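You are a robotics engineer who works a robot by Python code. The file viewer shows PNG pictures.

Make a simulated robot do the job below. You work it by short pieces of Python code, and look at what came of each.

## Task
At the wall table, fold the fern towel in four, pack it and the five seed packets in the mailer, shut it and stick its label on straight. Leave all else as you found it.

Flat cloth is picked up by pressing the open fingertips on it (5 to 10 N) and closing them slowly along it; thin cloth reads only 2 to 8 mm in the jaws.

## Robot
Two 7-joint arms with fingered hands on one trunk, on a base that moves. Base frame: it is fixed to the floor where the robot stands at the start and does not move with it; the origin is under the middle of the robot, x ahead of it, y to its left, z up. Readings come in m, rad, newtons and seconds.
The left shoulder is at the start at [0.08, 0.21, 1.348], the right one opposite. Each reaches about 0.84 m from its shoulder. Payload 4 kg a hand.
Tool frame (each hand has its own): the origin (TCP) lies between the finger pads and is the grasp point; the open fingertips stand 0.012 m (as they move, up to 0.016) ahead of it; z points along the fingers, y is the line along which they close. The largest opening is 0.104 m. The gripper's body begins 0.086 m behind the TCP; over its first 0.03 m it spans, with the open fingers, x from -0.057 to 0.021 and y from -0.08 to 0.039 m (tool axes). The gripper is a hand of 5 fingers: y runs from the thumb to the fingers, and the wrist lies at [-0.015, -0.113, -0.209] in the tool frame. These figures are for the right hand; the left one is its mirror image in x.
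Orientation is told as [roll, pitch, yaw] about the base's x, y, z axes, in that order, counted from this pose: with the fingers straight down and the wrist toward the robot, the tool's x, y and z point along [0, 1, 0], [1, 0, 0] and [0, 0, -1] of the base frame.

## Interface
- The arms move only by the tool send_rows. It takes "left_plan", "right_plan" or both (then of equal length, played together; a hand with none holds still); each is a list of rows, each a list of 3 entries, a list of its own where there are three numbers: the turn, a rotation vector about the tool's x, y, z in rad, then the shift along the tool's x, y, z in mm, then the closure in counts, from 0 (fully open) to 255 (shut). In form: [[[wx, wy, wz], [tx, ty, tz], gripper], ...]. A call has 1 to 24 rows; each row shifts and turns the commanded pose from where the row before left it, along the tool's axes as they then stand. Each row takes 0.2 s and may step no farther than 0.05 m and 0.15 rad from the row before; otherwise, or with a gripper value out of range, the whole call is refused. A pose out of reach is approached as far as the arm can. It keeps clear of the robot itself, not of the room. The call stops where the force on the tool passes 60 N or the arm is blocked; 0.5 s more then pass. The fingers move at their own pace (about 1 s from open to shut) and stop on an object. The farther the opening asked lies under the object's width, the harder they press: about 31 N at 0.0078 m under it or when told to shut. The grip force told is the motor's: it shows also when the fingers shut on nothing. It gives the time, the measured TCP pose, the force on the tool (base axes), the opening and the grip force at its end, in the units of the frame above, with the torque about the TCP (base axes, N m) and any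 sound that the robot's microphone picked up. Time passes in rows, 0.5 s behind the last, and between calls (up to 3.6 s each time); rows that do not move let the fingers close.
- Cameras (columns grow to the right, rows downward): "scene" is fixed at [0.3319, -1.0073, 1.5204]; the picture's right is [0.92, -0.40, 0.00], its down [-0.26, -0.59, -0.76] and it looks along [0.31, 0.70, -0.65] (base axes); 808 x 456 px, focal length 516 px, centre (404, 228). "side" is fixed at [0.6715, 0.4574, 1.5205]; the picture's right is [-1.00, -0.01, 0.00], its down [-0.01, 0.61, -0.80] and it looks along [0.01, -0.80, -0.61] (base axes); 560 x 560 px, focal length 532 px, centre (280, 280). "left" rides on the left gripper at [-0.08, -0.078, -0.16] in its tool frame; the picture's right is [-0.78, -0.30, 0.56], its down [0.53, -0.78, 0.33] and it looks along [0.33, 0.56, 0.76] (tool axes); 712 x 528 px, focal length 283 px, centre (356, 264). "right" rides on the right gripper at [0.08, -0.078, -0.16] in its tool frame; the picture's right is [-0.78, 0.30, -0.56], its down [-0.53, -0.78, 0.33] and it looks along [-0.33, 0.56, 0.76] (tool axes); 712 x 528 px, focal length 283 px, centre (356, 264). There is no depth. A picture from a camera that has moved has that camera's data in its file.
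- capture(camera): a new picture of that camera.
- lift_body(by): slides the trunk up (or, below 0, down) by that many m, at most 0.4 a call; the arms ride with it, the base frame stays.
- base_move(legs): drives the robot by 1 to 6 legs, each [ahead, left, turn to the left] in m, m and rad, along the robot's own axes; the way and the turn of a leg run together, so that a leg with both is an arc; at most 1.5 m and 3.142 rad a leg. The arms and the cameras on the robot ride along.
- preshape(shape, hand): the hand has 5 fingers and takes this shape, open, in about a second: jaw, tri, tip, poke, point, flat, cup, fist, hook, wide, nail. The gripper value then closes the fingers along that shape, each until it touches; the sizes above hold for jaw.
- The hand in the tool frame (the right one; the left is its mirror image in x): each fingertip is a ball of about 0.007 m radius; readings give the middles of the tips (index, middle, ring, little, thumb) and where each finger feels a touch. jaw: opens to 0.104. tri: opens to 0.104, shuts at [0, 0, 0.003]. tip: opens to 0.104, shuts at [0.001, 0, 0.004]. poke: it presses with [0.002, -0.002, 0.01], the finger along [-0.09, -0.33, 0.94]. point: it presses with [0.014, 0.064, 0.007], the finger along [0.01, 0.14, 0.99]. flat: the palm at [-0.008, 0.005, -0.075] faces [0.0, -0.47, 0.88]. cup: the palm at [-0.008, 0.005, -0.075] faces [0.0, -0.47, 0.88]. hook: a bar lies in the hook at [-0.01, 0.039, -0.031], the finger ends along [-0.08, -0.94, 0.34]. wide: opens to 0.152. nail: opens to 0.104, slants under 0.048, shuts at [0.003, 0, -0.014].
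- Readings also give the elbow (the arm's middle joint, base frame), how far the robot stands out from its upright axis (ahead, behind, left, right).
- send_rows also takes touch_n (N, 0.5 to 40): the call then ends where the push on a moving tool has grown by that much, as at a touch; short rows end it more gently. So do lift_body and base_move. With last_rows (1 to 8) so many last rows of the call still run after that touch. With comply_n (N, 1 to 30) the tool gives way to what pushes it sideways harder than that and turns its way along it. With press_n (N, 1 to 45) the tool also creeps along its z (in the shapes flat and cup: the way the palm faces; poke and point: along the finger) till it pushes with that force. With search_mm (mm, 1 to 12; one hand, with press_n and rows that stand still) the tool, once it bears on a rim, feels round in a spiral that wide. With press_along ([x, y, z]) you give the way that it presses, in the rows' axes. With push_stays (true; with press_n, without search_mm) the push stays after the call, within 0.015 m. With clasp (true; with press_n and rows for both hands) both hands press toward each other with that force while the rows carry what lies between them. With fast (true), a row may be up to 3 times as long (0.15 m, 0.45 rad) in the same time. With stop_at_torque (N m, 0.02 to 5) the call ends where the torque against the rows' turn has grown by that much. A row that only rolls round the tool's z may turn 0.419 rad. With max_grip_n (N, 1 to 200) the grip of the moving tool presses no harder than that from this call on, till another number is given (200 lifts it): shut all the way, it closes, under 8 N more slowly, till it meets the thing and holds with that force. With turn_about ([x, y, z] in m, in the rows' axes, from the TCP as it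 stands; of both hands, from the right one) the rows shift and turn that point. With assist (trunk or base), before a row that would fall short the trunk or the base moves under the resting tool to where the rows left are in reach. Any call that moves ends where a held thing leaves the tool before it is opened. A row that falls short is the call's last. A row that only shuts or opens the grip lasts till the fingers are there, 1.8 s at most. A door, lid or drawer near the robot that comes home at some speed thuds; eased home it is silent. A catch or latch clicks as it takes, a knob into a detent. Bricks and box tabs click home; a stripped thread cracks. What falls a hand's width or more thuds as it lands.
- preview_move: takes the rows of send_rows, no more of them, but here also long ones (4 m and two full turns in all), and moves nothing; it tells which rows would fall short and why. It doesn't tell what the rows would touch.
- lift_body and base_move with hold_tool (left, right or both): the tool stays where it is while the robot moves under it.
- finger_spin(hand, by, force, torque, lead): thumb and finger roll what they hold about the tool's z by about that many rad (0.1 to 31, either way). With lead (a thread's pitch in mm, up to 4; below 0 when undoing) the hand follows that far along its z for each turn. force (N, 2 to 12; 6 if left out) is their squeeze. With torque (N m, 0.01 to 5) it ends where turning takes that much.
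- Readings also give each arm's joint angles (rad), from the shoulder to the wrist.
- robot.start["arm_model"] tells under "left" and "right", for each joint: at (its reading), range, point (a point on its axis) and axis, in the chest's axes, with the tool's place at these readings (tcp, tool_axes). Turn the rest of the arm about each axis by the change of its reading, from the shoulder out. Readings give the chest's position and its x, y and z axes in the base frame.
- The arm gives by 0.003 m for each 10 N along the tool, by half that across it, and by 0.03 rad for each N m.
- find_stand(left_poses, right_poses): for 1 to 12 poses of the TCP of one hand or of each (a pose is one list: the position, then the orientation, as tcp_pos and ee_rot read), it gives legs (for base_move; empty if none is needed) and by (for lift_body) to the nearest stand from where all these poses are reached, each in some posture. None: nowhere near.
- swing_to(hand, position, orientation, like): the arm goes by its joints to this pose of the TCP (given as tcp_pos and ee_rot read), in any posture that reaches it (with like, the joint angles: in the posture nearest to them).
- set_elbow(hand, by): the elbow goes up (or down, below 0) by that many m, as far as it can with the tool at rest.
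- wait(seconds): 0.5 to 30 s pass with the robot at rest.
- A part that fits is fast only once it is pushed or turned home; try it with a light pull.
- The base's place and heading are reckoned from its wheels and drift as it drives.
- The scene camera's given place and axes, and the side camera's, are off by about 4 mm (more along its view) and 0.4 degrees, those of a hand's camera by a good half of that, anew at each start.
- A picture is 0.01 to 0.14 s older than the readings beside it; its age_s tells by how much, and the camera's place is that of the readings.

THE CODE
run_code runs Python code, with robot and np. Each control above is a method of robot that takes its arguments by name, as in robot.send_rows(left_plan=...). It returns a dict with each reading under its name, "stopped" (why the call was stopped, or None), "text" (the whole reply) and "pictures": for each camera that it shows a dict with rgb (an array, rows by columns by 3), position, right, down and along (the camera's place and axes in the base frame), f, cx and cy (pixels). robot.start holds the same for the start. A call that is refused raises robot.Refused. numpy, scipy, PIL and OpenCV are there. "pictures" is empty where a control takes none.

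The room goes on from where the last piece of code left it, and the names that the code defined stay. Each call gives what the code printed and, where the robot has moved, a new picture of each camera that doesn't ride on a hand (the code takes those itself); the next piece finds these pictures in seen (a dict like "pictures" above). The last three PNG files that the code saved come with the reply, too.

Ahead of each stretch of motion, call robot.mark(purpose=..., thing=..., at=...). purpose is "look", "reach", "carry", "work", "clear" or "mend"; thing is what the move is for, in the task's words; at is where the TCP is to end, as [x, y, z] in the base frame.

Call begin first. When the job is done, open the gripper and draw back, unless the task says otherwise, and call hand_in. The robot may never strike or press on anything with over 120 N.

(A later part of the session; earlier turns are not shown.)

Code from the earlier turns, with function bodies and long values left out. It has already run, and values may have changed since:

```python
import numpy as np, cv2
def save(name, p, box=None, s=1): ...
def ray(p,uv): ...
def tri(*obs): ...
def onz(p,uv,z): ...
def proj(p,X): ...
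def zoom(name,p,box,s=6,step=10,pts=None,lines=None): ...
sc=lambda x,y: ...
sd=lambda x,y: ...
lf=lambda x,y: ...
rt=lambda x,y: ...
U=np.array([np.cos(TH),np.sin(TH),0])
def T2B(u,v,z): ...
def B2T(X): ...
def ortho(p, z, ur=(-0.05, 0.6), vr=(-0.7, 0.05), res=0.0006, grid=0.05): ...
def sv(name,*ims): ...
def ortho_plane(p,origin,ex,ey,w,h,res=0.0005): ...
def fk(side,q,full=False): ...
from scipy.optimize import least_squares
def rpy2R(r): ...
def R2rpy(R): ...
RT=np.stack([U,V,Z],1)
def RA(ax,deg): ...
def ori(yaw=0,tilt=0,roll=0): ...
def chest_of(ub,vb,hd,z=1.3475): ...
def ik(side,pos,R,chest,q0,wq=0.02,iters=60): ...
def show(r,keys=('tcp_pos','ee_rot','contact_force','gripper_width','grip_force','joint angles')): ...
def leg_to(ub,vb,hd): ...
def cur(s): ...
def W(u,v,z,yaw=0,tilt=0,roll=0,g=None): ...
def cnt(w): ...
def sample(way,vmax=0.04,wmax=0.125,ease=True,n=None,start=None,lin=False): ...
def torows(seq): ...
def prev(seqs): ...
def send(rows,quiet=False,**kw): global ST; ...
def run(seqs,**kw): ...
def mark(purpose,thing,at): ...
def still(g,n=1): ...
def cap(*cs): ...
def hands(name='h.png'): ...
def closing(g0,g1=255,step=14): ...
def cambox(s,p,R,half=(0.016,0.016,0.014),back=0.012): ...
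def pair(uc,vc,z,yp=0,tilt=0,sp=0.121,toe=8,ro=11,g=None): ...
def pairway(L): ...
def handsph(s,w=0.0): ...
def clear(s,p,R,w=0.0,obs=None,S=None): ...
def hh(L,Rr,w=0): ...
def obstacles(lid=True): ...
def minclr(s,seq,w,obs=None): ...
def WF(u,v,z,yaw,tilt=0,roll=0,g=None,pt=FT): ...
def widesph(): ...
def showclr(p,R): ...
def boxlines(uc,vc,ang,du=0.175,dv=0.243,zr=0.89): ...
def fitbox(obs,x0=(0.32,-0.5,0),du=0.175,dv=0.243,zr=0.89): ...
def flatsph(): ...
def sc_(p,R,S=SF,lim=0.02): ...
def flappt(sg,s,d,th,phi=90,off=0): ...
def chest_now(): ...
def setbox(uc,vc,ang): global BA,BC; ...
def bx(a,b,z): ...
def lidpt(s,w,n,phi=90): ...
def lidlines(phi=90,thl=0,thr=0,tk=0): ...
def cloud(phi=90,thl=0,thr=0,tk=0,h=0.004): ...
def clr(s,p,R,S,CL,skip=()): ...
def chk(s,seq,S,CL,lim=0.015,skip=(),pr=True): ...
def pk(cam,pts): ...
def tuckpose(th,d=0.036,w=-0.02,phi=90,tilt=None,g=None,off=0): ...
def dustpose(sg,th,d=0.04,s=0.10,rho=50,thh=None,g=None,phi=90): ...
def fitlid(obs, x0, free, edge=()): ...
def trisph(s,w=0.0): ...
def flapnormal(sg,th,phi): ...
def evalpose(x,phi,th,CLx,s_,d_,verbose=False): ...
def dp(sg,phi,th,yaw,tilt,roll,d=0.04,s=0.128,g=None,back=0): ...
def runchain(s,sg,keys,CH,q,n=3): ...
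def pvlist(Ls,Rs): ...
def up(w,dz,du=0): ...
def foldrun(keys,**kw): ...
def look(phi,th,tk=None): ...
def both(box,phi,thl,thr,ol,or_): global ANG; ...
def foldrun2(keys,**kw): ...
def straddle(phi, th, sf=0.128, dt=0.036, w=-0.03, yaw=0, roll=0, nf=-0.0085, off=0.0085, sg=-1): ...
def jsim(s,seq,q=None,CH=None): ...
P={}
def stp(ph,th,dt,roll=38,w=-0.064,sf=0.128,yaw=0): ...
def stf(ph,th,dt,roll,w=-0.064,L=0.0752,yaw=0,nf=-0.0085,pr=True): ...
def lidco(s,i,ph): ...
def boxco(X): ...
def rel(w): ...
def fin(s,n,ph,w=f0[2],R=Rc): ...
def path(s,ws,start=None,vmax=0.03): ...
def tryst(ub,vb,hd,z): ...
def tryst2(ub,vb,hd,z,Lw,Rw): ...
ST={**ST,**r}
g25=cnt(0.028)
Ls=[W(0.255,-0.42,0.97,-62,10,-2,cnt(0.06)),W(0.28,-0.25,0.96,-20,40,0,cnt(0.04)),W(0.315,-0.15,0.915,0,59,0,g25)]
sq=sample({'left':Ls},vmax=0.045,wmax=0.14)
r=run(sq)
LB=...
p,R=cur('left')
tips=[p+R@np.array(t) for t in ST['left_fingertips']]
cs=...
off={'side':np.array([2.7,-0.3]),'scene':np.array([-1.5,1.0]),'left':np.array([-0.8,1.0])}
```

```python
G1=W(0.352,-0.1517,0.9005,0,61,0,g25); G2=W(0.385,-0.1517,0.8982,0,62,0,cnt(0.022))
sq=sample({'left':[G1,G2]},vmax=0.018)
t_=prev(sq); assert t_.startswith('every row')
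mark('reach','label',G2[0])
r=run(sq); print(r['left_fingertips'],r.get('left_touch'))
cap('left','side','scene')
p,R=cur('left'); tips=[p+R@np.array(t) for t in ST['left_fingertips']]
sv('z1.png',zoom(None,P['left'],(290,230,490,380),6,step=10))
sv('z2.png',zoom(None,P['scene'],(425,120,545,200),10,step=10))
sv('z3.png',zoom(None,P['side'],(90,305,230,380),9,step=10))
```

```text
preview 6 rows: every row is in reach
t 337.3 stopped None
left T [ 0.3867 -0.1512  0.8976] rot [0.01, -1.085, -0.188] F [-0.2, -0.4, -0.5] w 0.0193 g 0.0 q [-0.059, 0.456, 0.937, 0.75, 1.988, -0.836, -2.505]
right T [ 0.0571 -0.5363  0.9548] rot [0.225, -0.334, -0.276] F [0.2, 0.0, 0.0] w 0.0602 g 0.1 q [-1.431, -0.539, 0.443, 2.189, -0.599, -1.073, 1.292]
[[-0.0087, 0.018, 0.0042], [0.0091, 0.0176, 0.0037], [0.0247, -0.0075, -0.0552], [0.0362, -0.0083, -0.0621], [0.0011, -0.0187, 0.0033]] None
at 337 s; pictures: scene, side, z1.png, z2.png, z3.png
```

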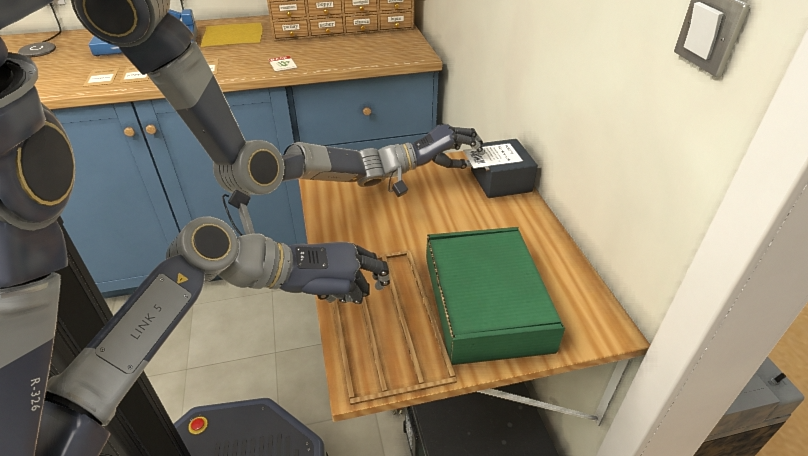

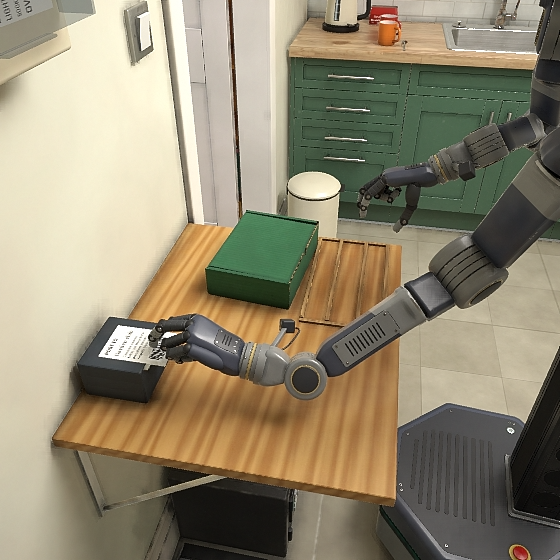

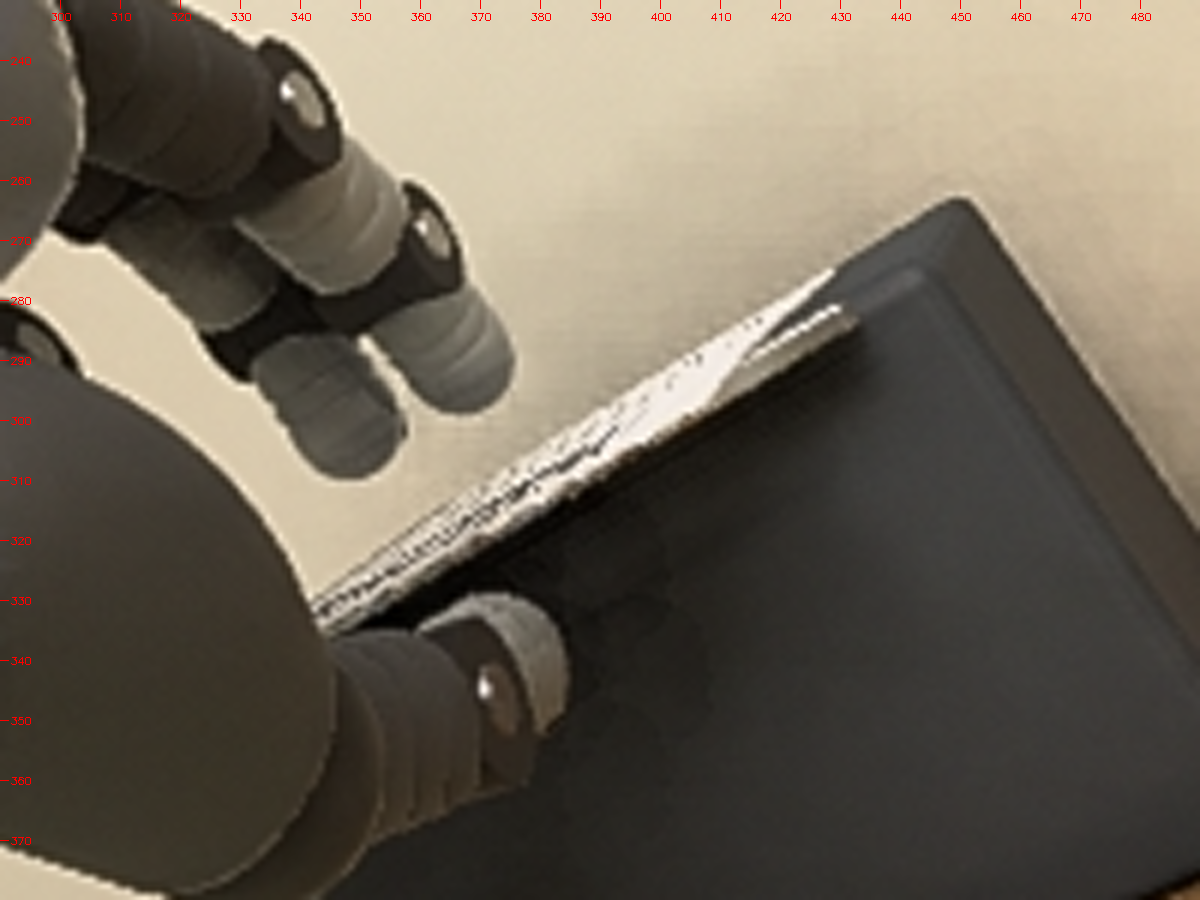

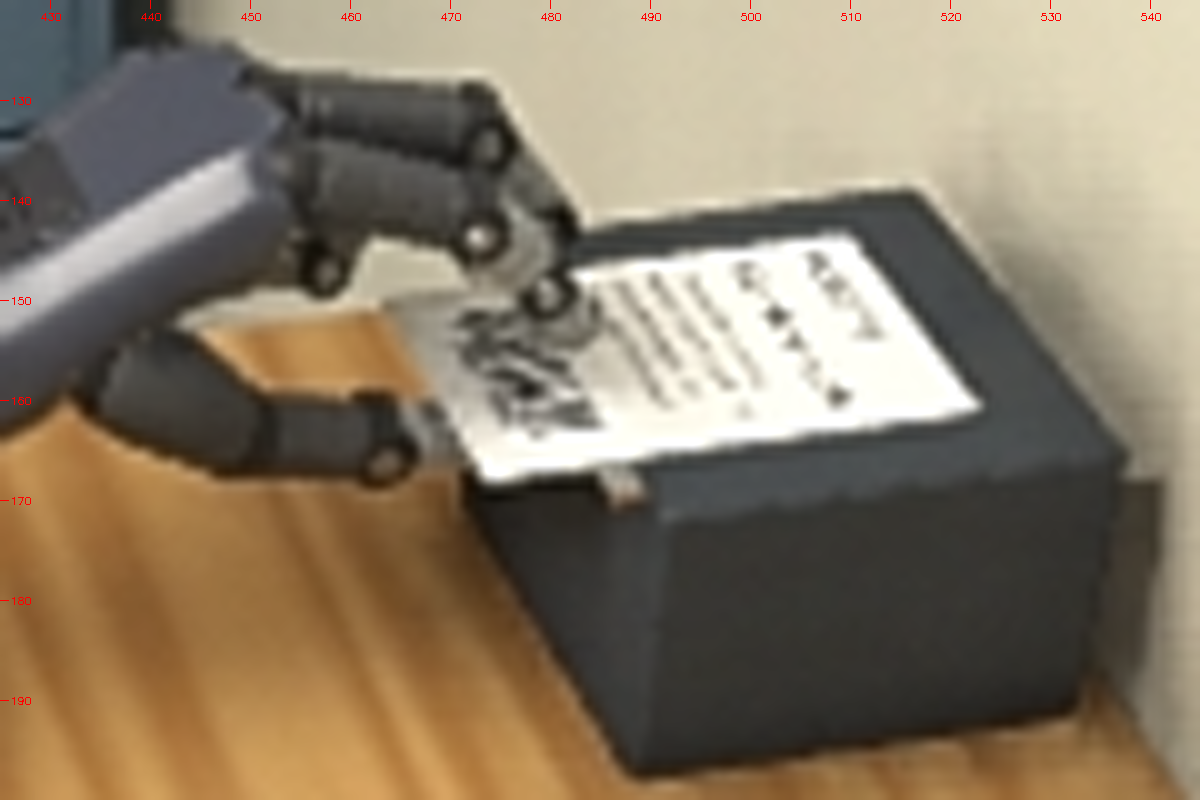

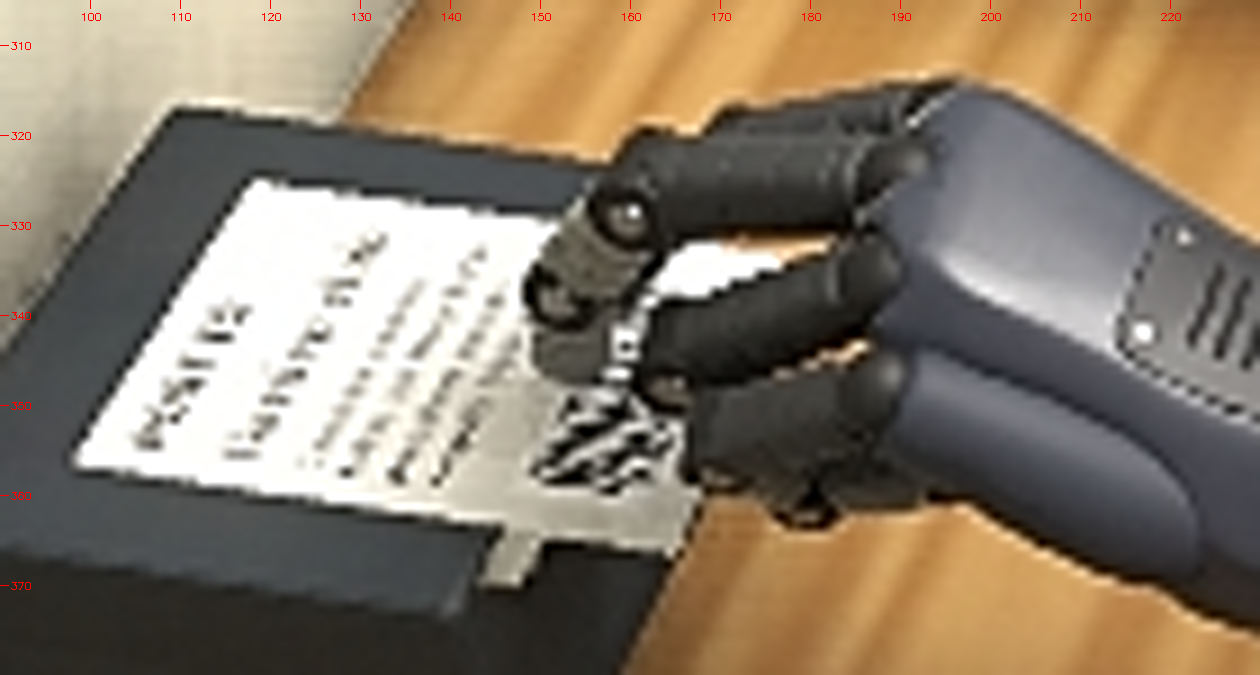

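```python
p,R=cur('left'); d=R.T@(-0.002*U)*1000
mark('work','label',p-0.002*U)
r=send({'left':[[[0,0,0],[float(x) for x in d],255]]+still(255,5)},max_grip_n=10)
print(r['left_fingertips'],r.get('left_touch'),r.get('left_mean force'),r['left_torque'])
cap('left','side','scene')
sv('z1.png',zoom(None,P['left'],(290,230,490,380),6,step=10))
sv('z2.png',zoom(None,P['scene'],(425,120,545,200),10,step=10))
sv('z3.png',zoom(None,P['side'],(90,305,230,380),9,step=10))
```

```text
t 338.9 stopped None
left T [ 0.3861 -0.1525  0.9002] rot [0.007, -1.09, -0.185] F [1.1, 1.5, 3.0] w 0.0002 g 9.8 q [-0.068, 0.449, 0.939, 0.761, 1.993, -0.836, -2.499]
right T [ 0.057  -0.5364  0.9547] rot [0.225, -0.334, -0.276] F [-0.1, 0.3, 0.3] w 0.0602 g 0.1 q [-1.431, -0.539, 0.443, 2.189, -0.597, -1.072, 1.292]
[[-0.0091, 0.0055, 0.0044], [0.0092, 0.0053, 0.0028], [0.0253, -0.007, -0.0597], [0.036, -0.0076, -0.0656], [-0.0004, -0.0048, 0.0033]] [[-0.0085, 0.0019, 0.0062], [0.0106, 0.0006, 0.0048], None, None, [-0.0002, -0.0012, 0.0001]] [0.07, -0.09, 1.2] [-0.03, -0.09, 0.04]
at 339 s; pictures: scene, side, z1.png, z2.png, z3.png
```

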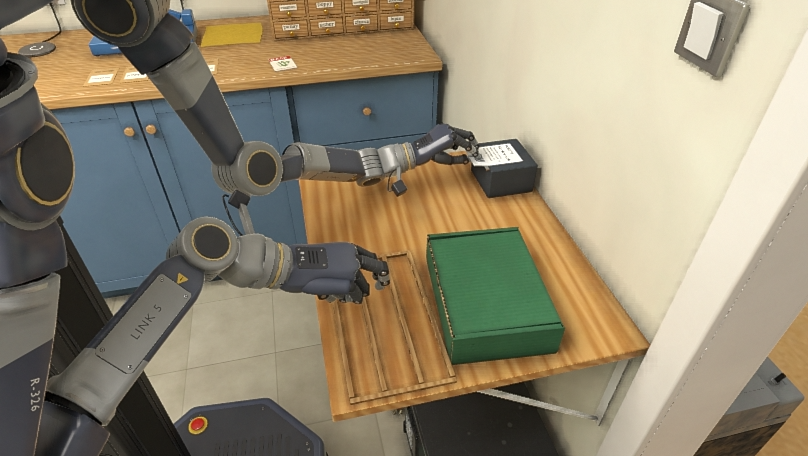

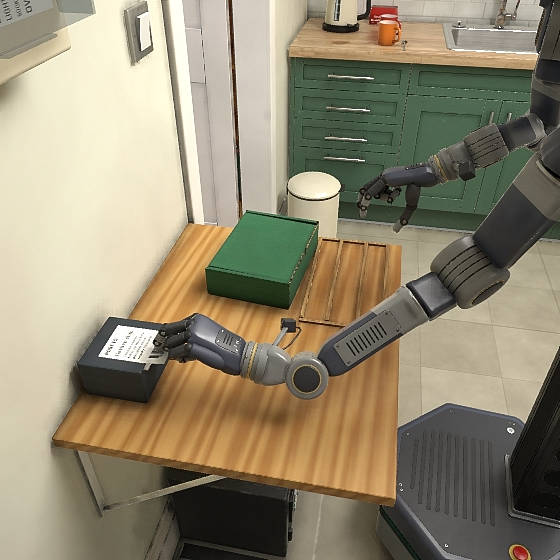

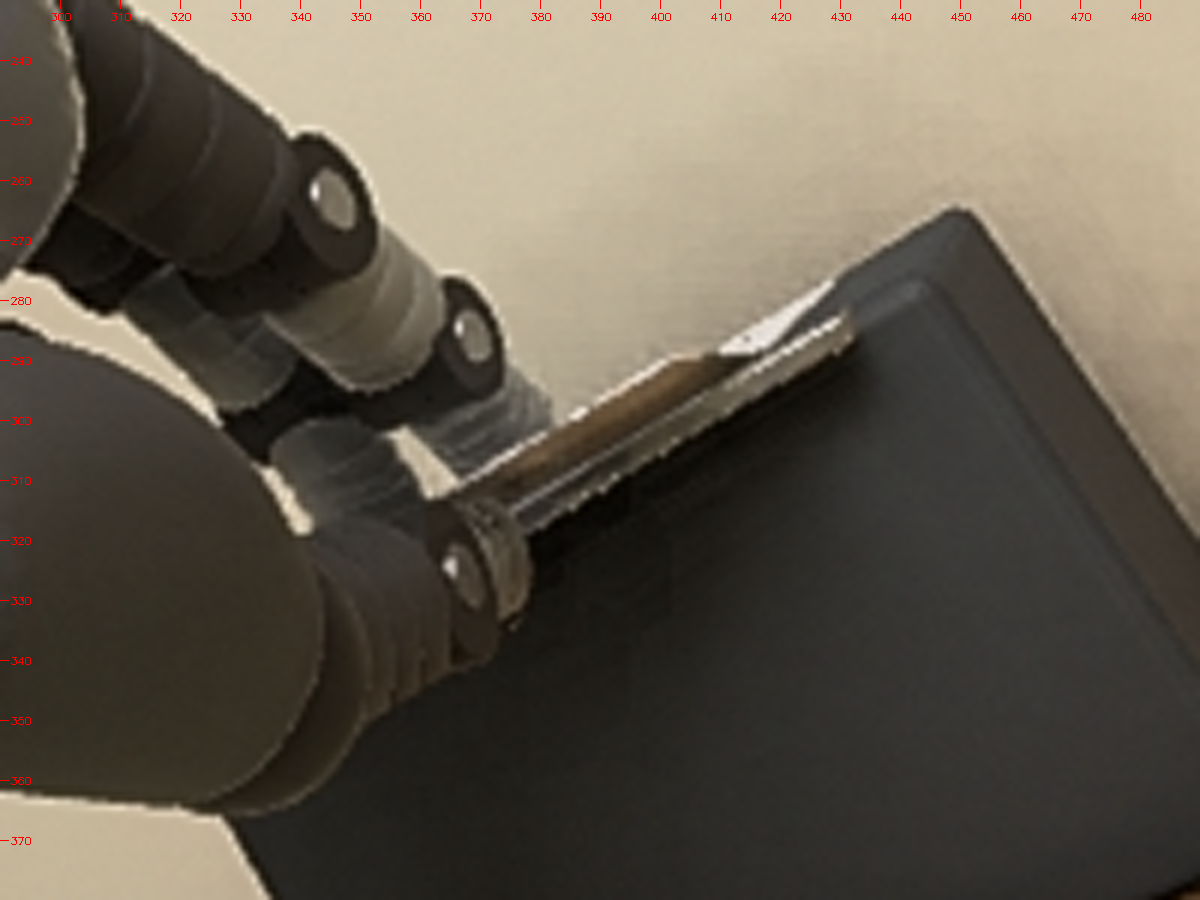

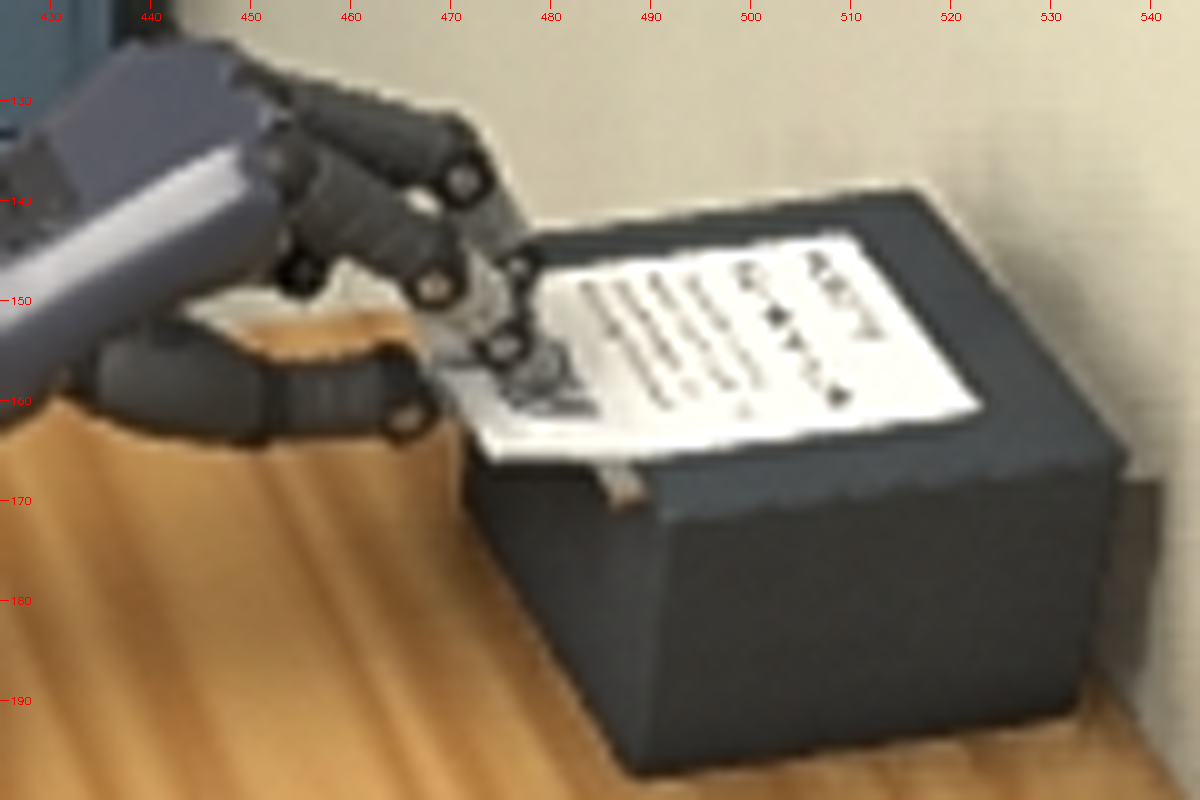

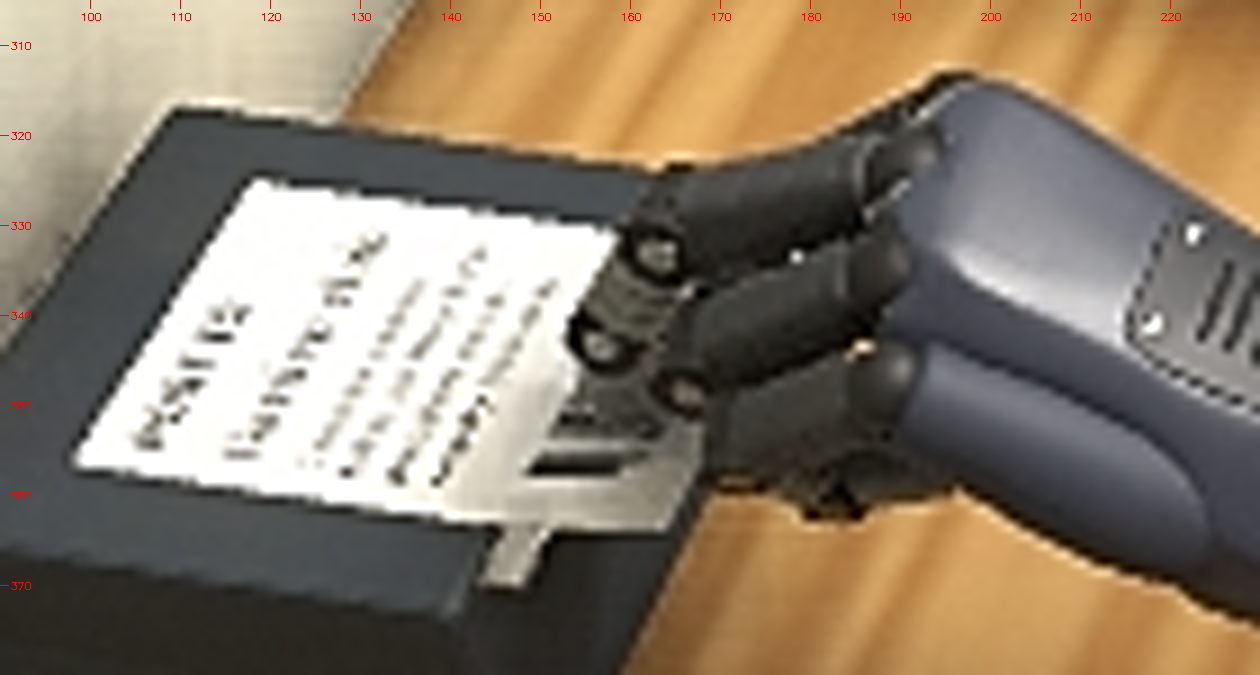

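```python
E1=W(0.391,-0.152,0.916,0,58,0,255); E2=W(0.399,-0.152,0.937,0,54,0,255); E3=W(0.407,-0.152,0.958,0,52,0,255)
sq=sample({'left':[E1,E2,E3]},vmax=0.006,wmax=0.05)
t_=prev(sq); assert t_.startswith('every row')
mark('work','label',E3[0])
r=run(sq,touch_n=7)
print(r['left_fingertips'],r.get('left_touch'),r['left_torque'])
cap('left','side','scene')
sv('z1.png',zoom(None,P['left'],(290,230,530,410),5,step=10))
sv('z2.png',zoom(None,P['scene'],(425,95,555,200),9,step=10))
sv('z3.png',zoom(None,P['side'],(70,290,210,390),9,step=10))
```

```text
preview 13 rows: every row is in reach
t 342.2 stopped None
left T [ 0.407  -0.1506  0.9544] rot [0.005, -0.9, -0.184] F [0.1, 0.2, -0.1] w 0.0002 g 9.4 q [-0.054, 0.426, 0.696, 1.093, 1.513, -0.485, -1.824]
right T [ 0.0571 -0.5362  0.9548] rot [0.225, -0.334, -0.276] F [0.3, 0.2, 0.5] w 0.0602 g 0.0 q [-1.431, -0.539, 0.443, 2.189, -0.599, -1.073, 1.292]
[[-0.0095, 0.0042, 0.0051], [0.0092, 0.0053, 0.0028], [0.0255, -0.0037, -0.0661], [0.0373, -0.0054, -0.0713], [0.0002, -0.0052, 0.0034]] [[-0.0096, 0.0007, 0.0036], [0.0097, 0.001, 0.0024], None, None, [-0.0009, 0.0001, 0.0027]] [0.01, 0.04, 0.03]
at 342 s; pictures: scene, side, z1.png, z2.png, z3.png
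```

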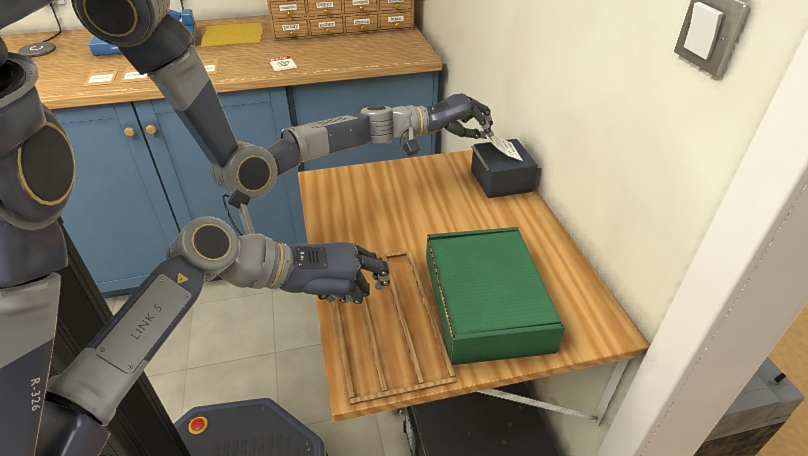

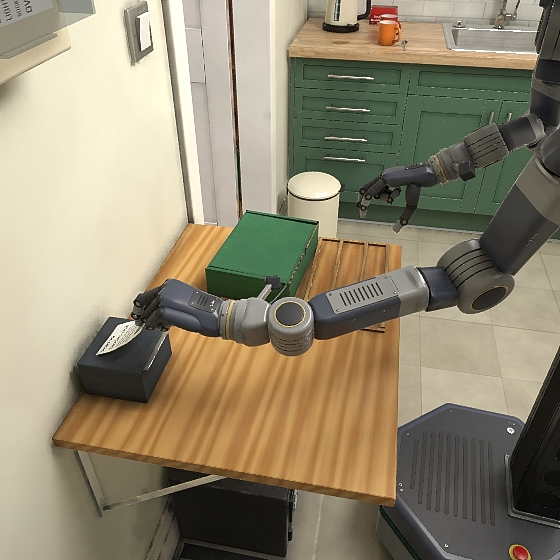

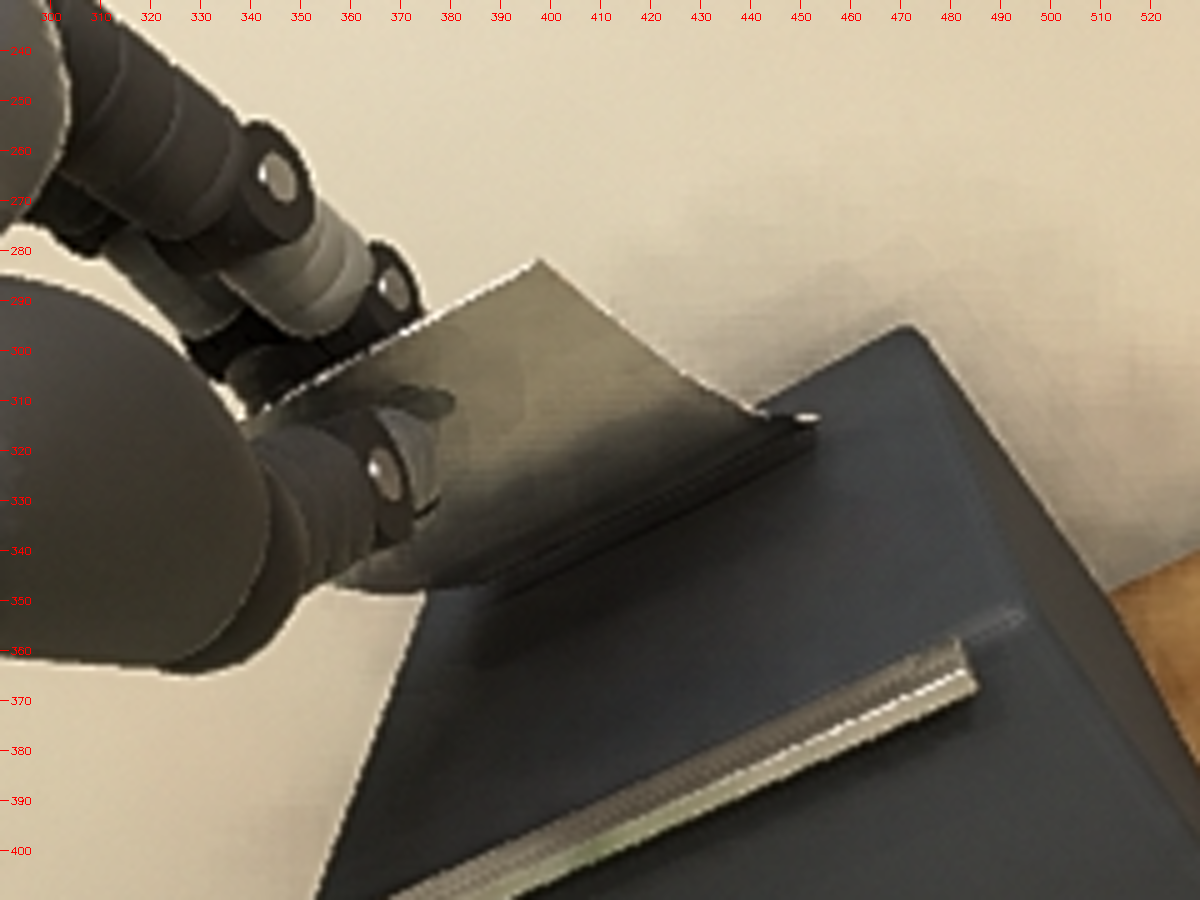

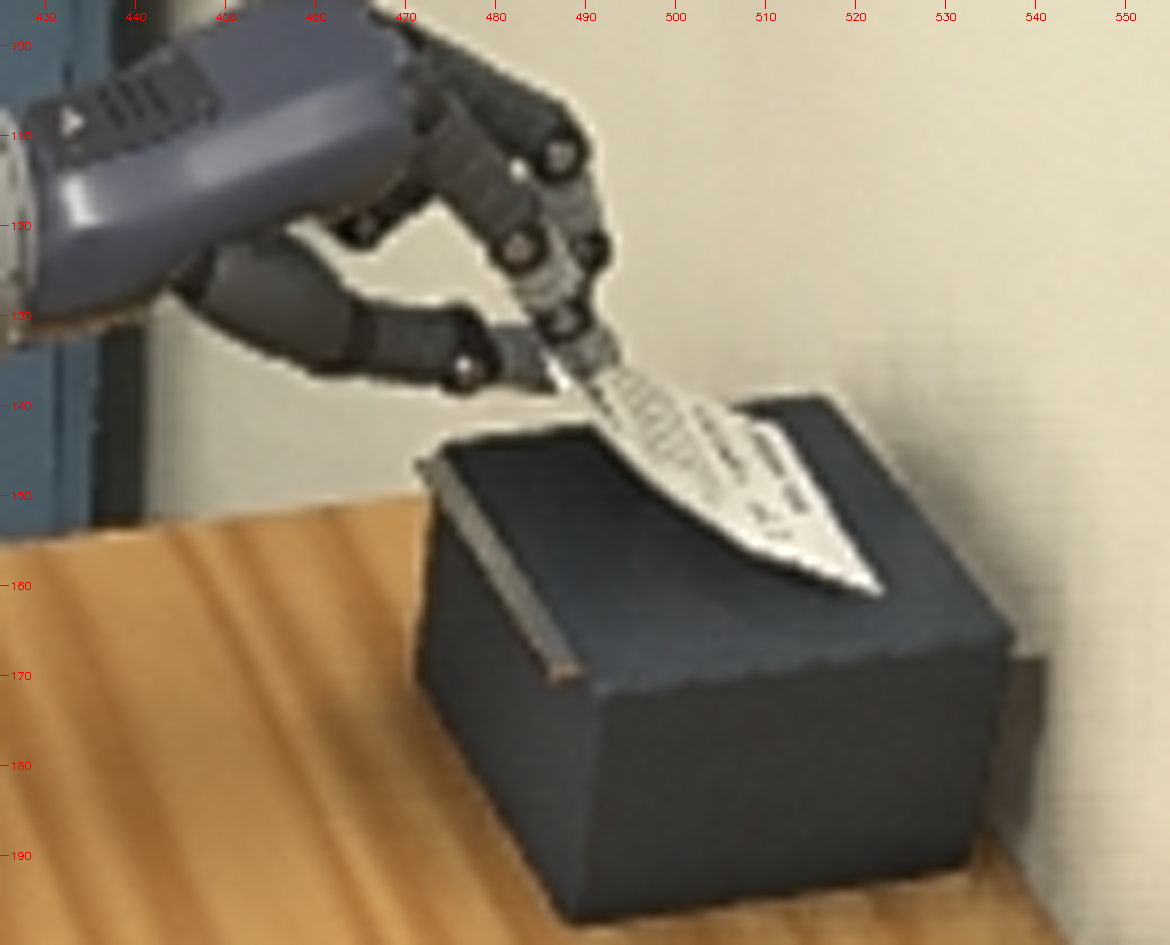

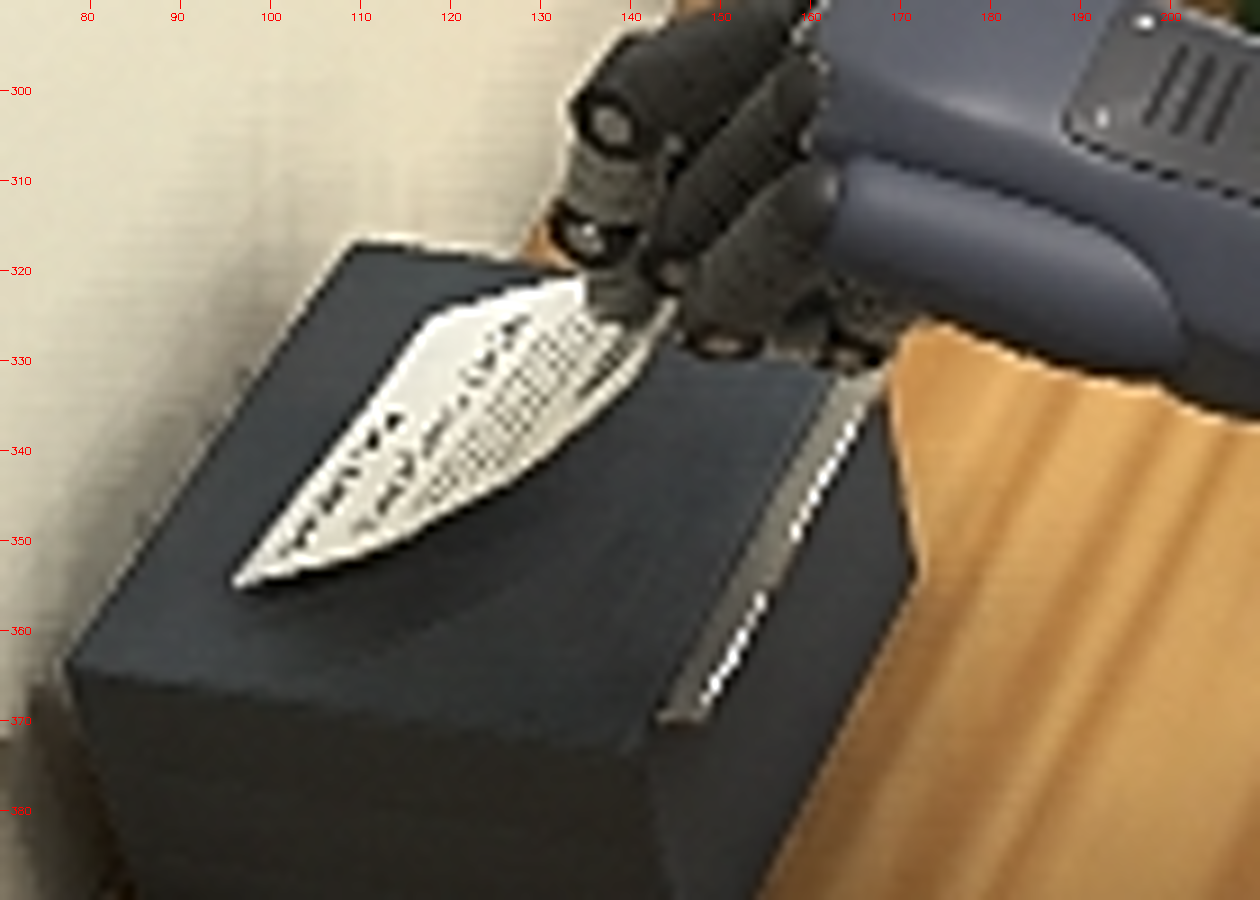

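```python
E4=W(0.409,-0.152,0.98,0,54,0,255); E5=W(0.403,-0.156,1.008,0,57,0,255)
sq=sample({'left':[E4,E5]},vmax=0.009,wmax=0.05)
t_=prev(sq); assert t_.startswith('every row')
mark('carry','label',E5[0])
r=run(sq,touch_n=7)
print(r['left_fingertips'],r.get('left_touch'),r['left_torque'])
cap('left','side','scene')
sv('z1.png',zoom(None,P['left'],(290,230,530,410),5,step=10))
sv('z2.png',zoom(None,P['scene'],(425,75,555,180),9,step=10))
sv('z3.png',zoom(None,P['side'],(70,270,210,370),9,step=10))
```

```text
preview 8 rows: every row is in reach
t 344.8 stopped None
left T [ 0.4043 -0.1553  1.0087] rot [-0.014, -0.994, -0.171] F [0.2, 0.2, -0.2] w 0.0002 g 9.8 q [-0.091, 0.4, 0.686, 1.229, 1.527, -0.471, -1.759]
right T [ 0.0569 -0.5362  0.9548] rot [0.225, -0.334, -0.276] F [-0.3, 0.4, 0.3] w 0.0602 g 0.1 q [-1.431, -0.539, 0.443, 2.189, -0.599, -1.073, 1.292]
[[-0.0095, 0.0042, 0.0051], [0.0092, 0.0053, 0.0028], [0.0255, -0.0037, -0.0661], [0.0373, -0.0054, -0.0713], [0.0002, -0.0052, 0.0034]] [[-0.0076, -0.0005, 0.0046], [0.0092, 0.0015, 0.0018], None, None, [0.0005, 0.0004, 0.0028]] [0.0, 0.02, -0.01]
at 345 s; pictures: scene, side, z1.png, z2.png, z3.png
```

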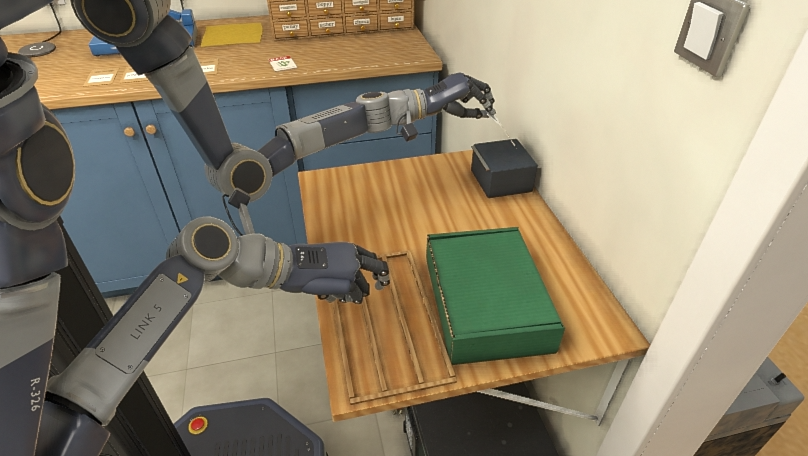

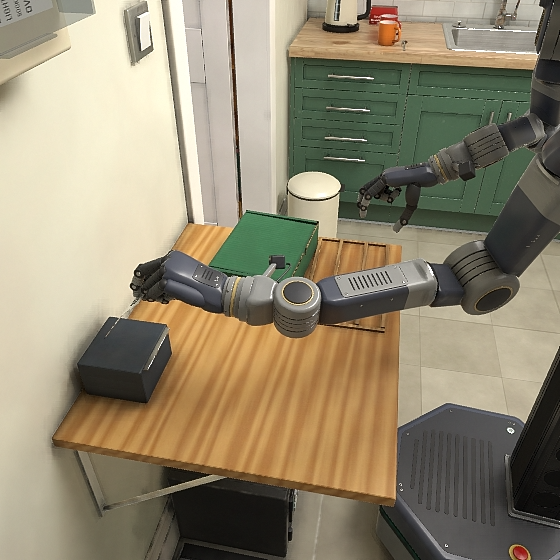

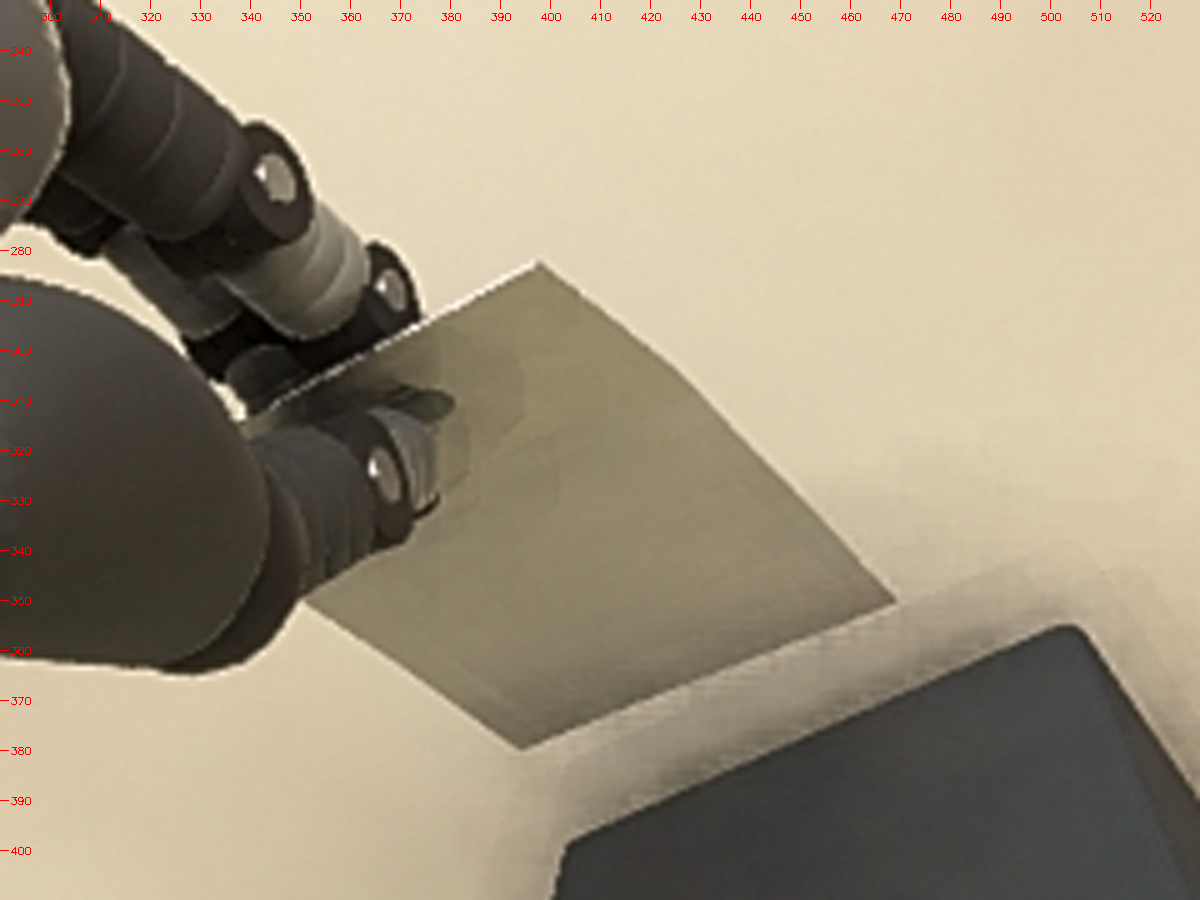

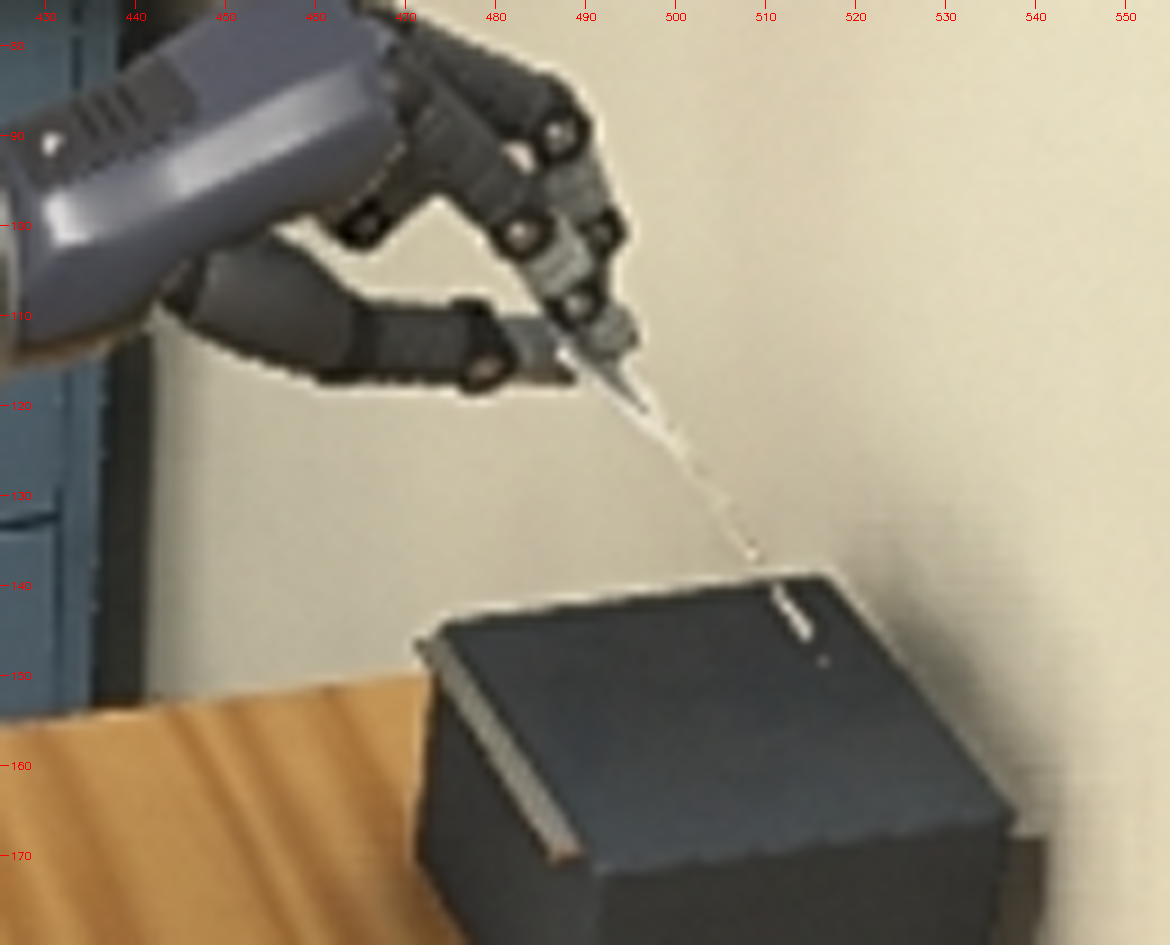

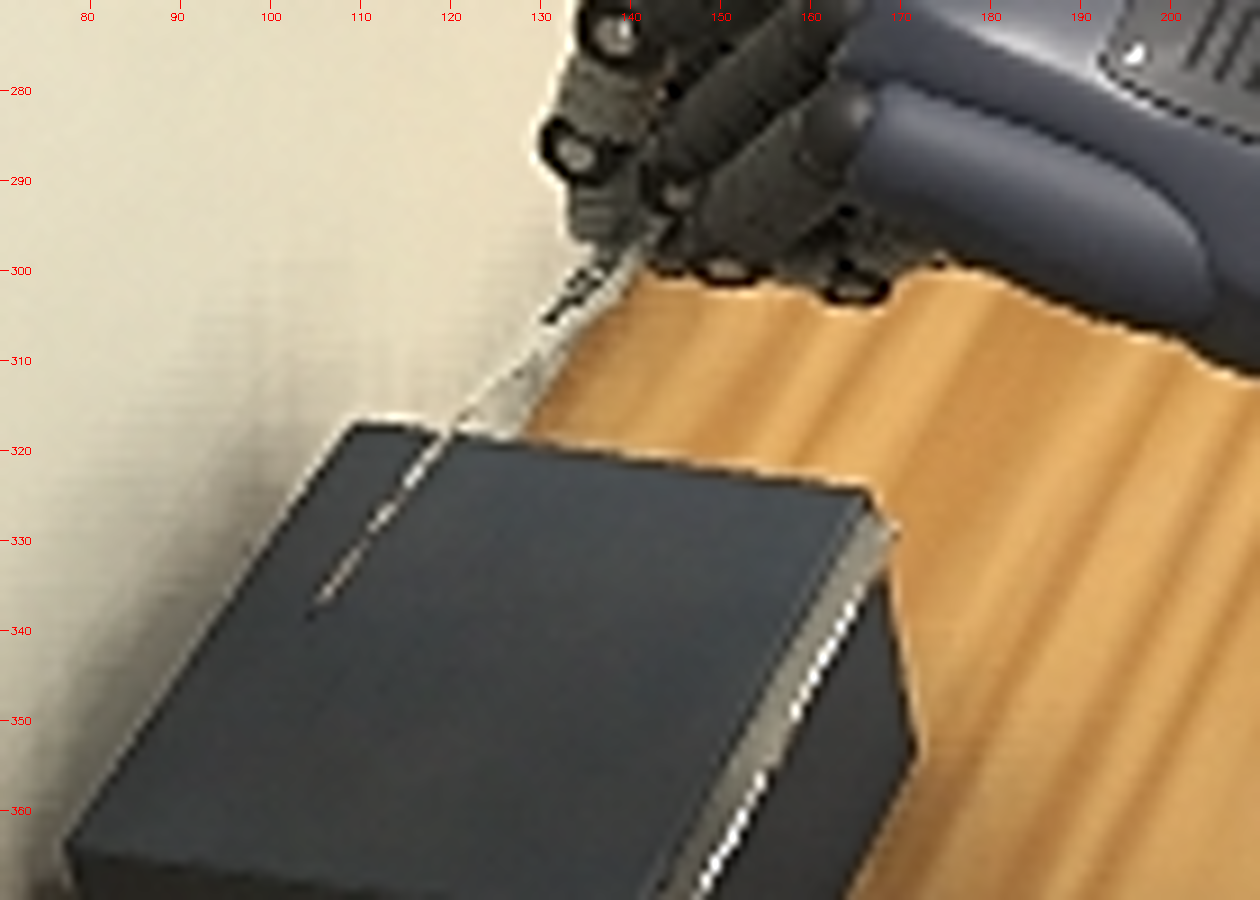

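```python
LL,LW=0.115,0.0765
def labpt(x,s,w,p,R):
    # x: tx,ty,tz (near edge middle, tool), rz(yaw about tool y), roll about tool z, th1, th2, l1
    Rl=RA([0,0,1],x[4])@RA([0,1,0],x[3])
    a1,a2=np.radians(x[5]),np.radians(x[6]); l1=x[7]
    s1=min(s,l1); s2=max(0,s-l1)
    q=np.array([w,-s1*np.sin(a1)-s2*np.sin(a2),s1*np.cos(a1)+s2*np.cos(a2)])
    return p+R@(x[:3]+Rl@q)
def fitlab(obs,edge,x0,pri=None):
    p,R=cur('left')
    def res(x):
        o=[]
        for c,(s,w),uv in obs: o+=list((proj(P[c],labpt(x,x[7] if s is None else s,w,p,R))-uv-off[c])*(1 if c in('left','right') else 0.7))
        for c,a_,b_,uv in edge:
            a=proj(P[c],labpt(x,*a_,p,R));b=proj(P[c],labpt(x,*b_,p,R)); t_=(b-a)/np.linalg.norm(b-a); q=np.array(uv)+off[c]-a; o.append(t_[0]*q[1]-t_[1]*q[0])
        # the pinch lies in the first piece
        Rl=RA([0,0,1],x[4])@RA([0,1,0],x[3]); a1=np.radians(x[5]); n=Rl@np.array([0,np.cos(a1),np.sin(a1)])
        o.append(n@(np.array([0,0,0.0035])-x[:3])/0.0005); o.append((x[7]-0.029)/0.005)
        return np.array(o)
    s=least_squares(res,x0,x_scale=[.001]*3+[1]*4+[.001]); print(np.round(s.x,4),np.round(s.fun,1)); return s.x
h=LW/2
xl=fitlab([('left',(0,-h),(398,282)),('left',(LL,-h),(469.5,350)),('left',(LL,h),(394.5,380)),('left',(None,-h),(425.5,304.5)),('scene',(LL,-h),(517,149)),('side',(LL,h),(104.5,338))],
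  [('left',(0,h),(0,-h),(345,310)),('left',(0.04,h),(LL,h),(352,350.5))],[0,0,-0.015,0,0,10,25,0.029])
p,R=cur('left')
cn={k:B2T(labpt(xl,s,w,p,R)) for k,(s,w) in dict(NL=(0,h),NR=(0,-h),FL=(LL,h),FR=(LL,-h)).items()}
for k,v in cn.items(): print(k,np.round(v,4))
e=cn['FL']-cn['FR']; print('far edge yaw',np.degrees(np.arctan2(-e[0],e[1])),'dz',e[2]); print('hand yaw',np.degrees(np.arctan2(-(RT.T@R[:,0])[0],(RT.T@R[:,0])[1])),R[2,0])
```

```text
[-0.0004  0.0027 -0.017  -1.0262  4.758   7.1044 19.5154  0.0384] [-0.3  0.2  1.9  0.3 -1.3 -0.6  0.6 -0.9  0.5 -0.2 -1.3  0.1 -0.1 -1.7 -0.3  1.9]
NL [ 0.3938 -0.1174  1.0223]
NR [ 0.3891 -0.1937  1.0183]
FL [ 0.4697 -0.1176  0.9366]
FR [ 0.465  -0.1939  0.9326]
far edge yaw -3.528062469984431 dz 0.003988937253486813
hand yaw -0.06995713940639299 -0.0076345298646594145
at 345 s; pictures: none, as the robot has not moved
```

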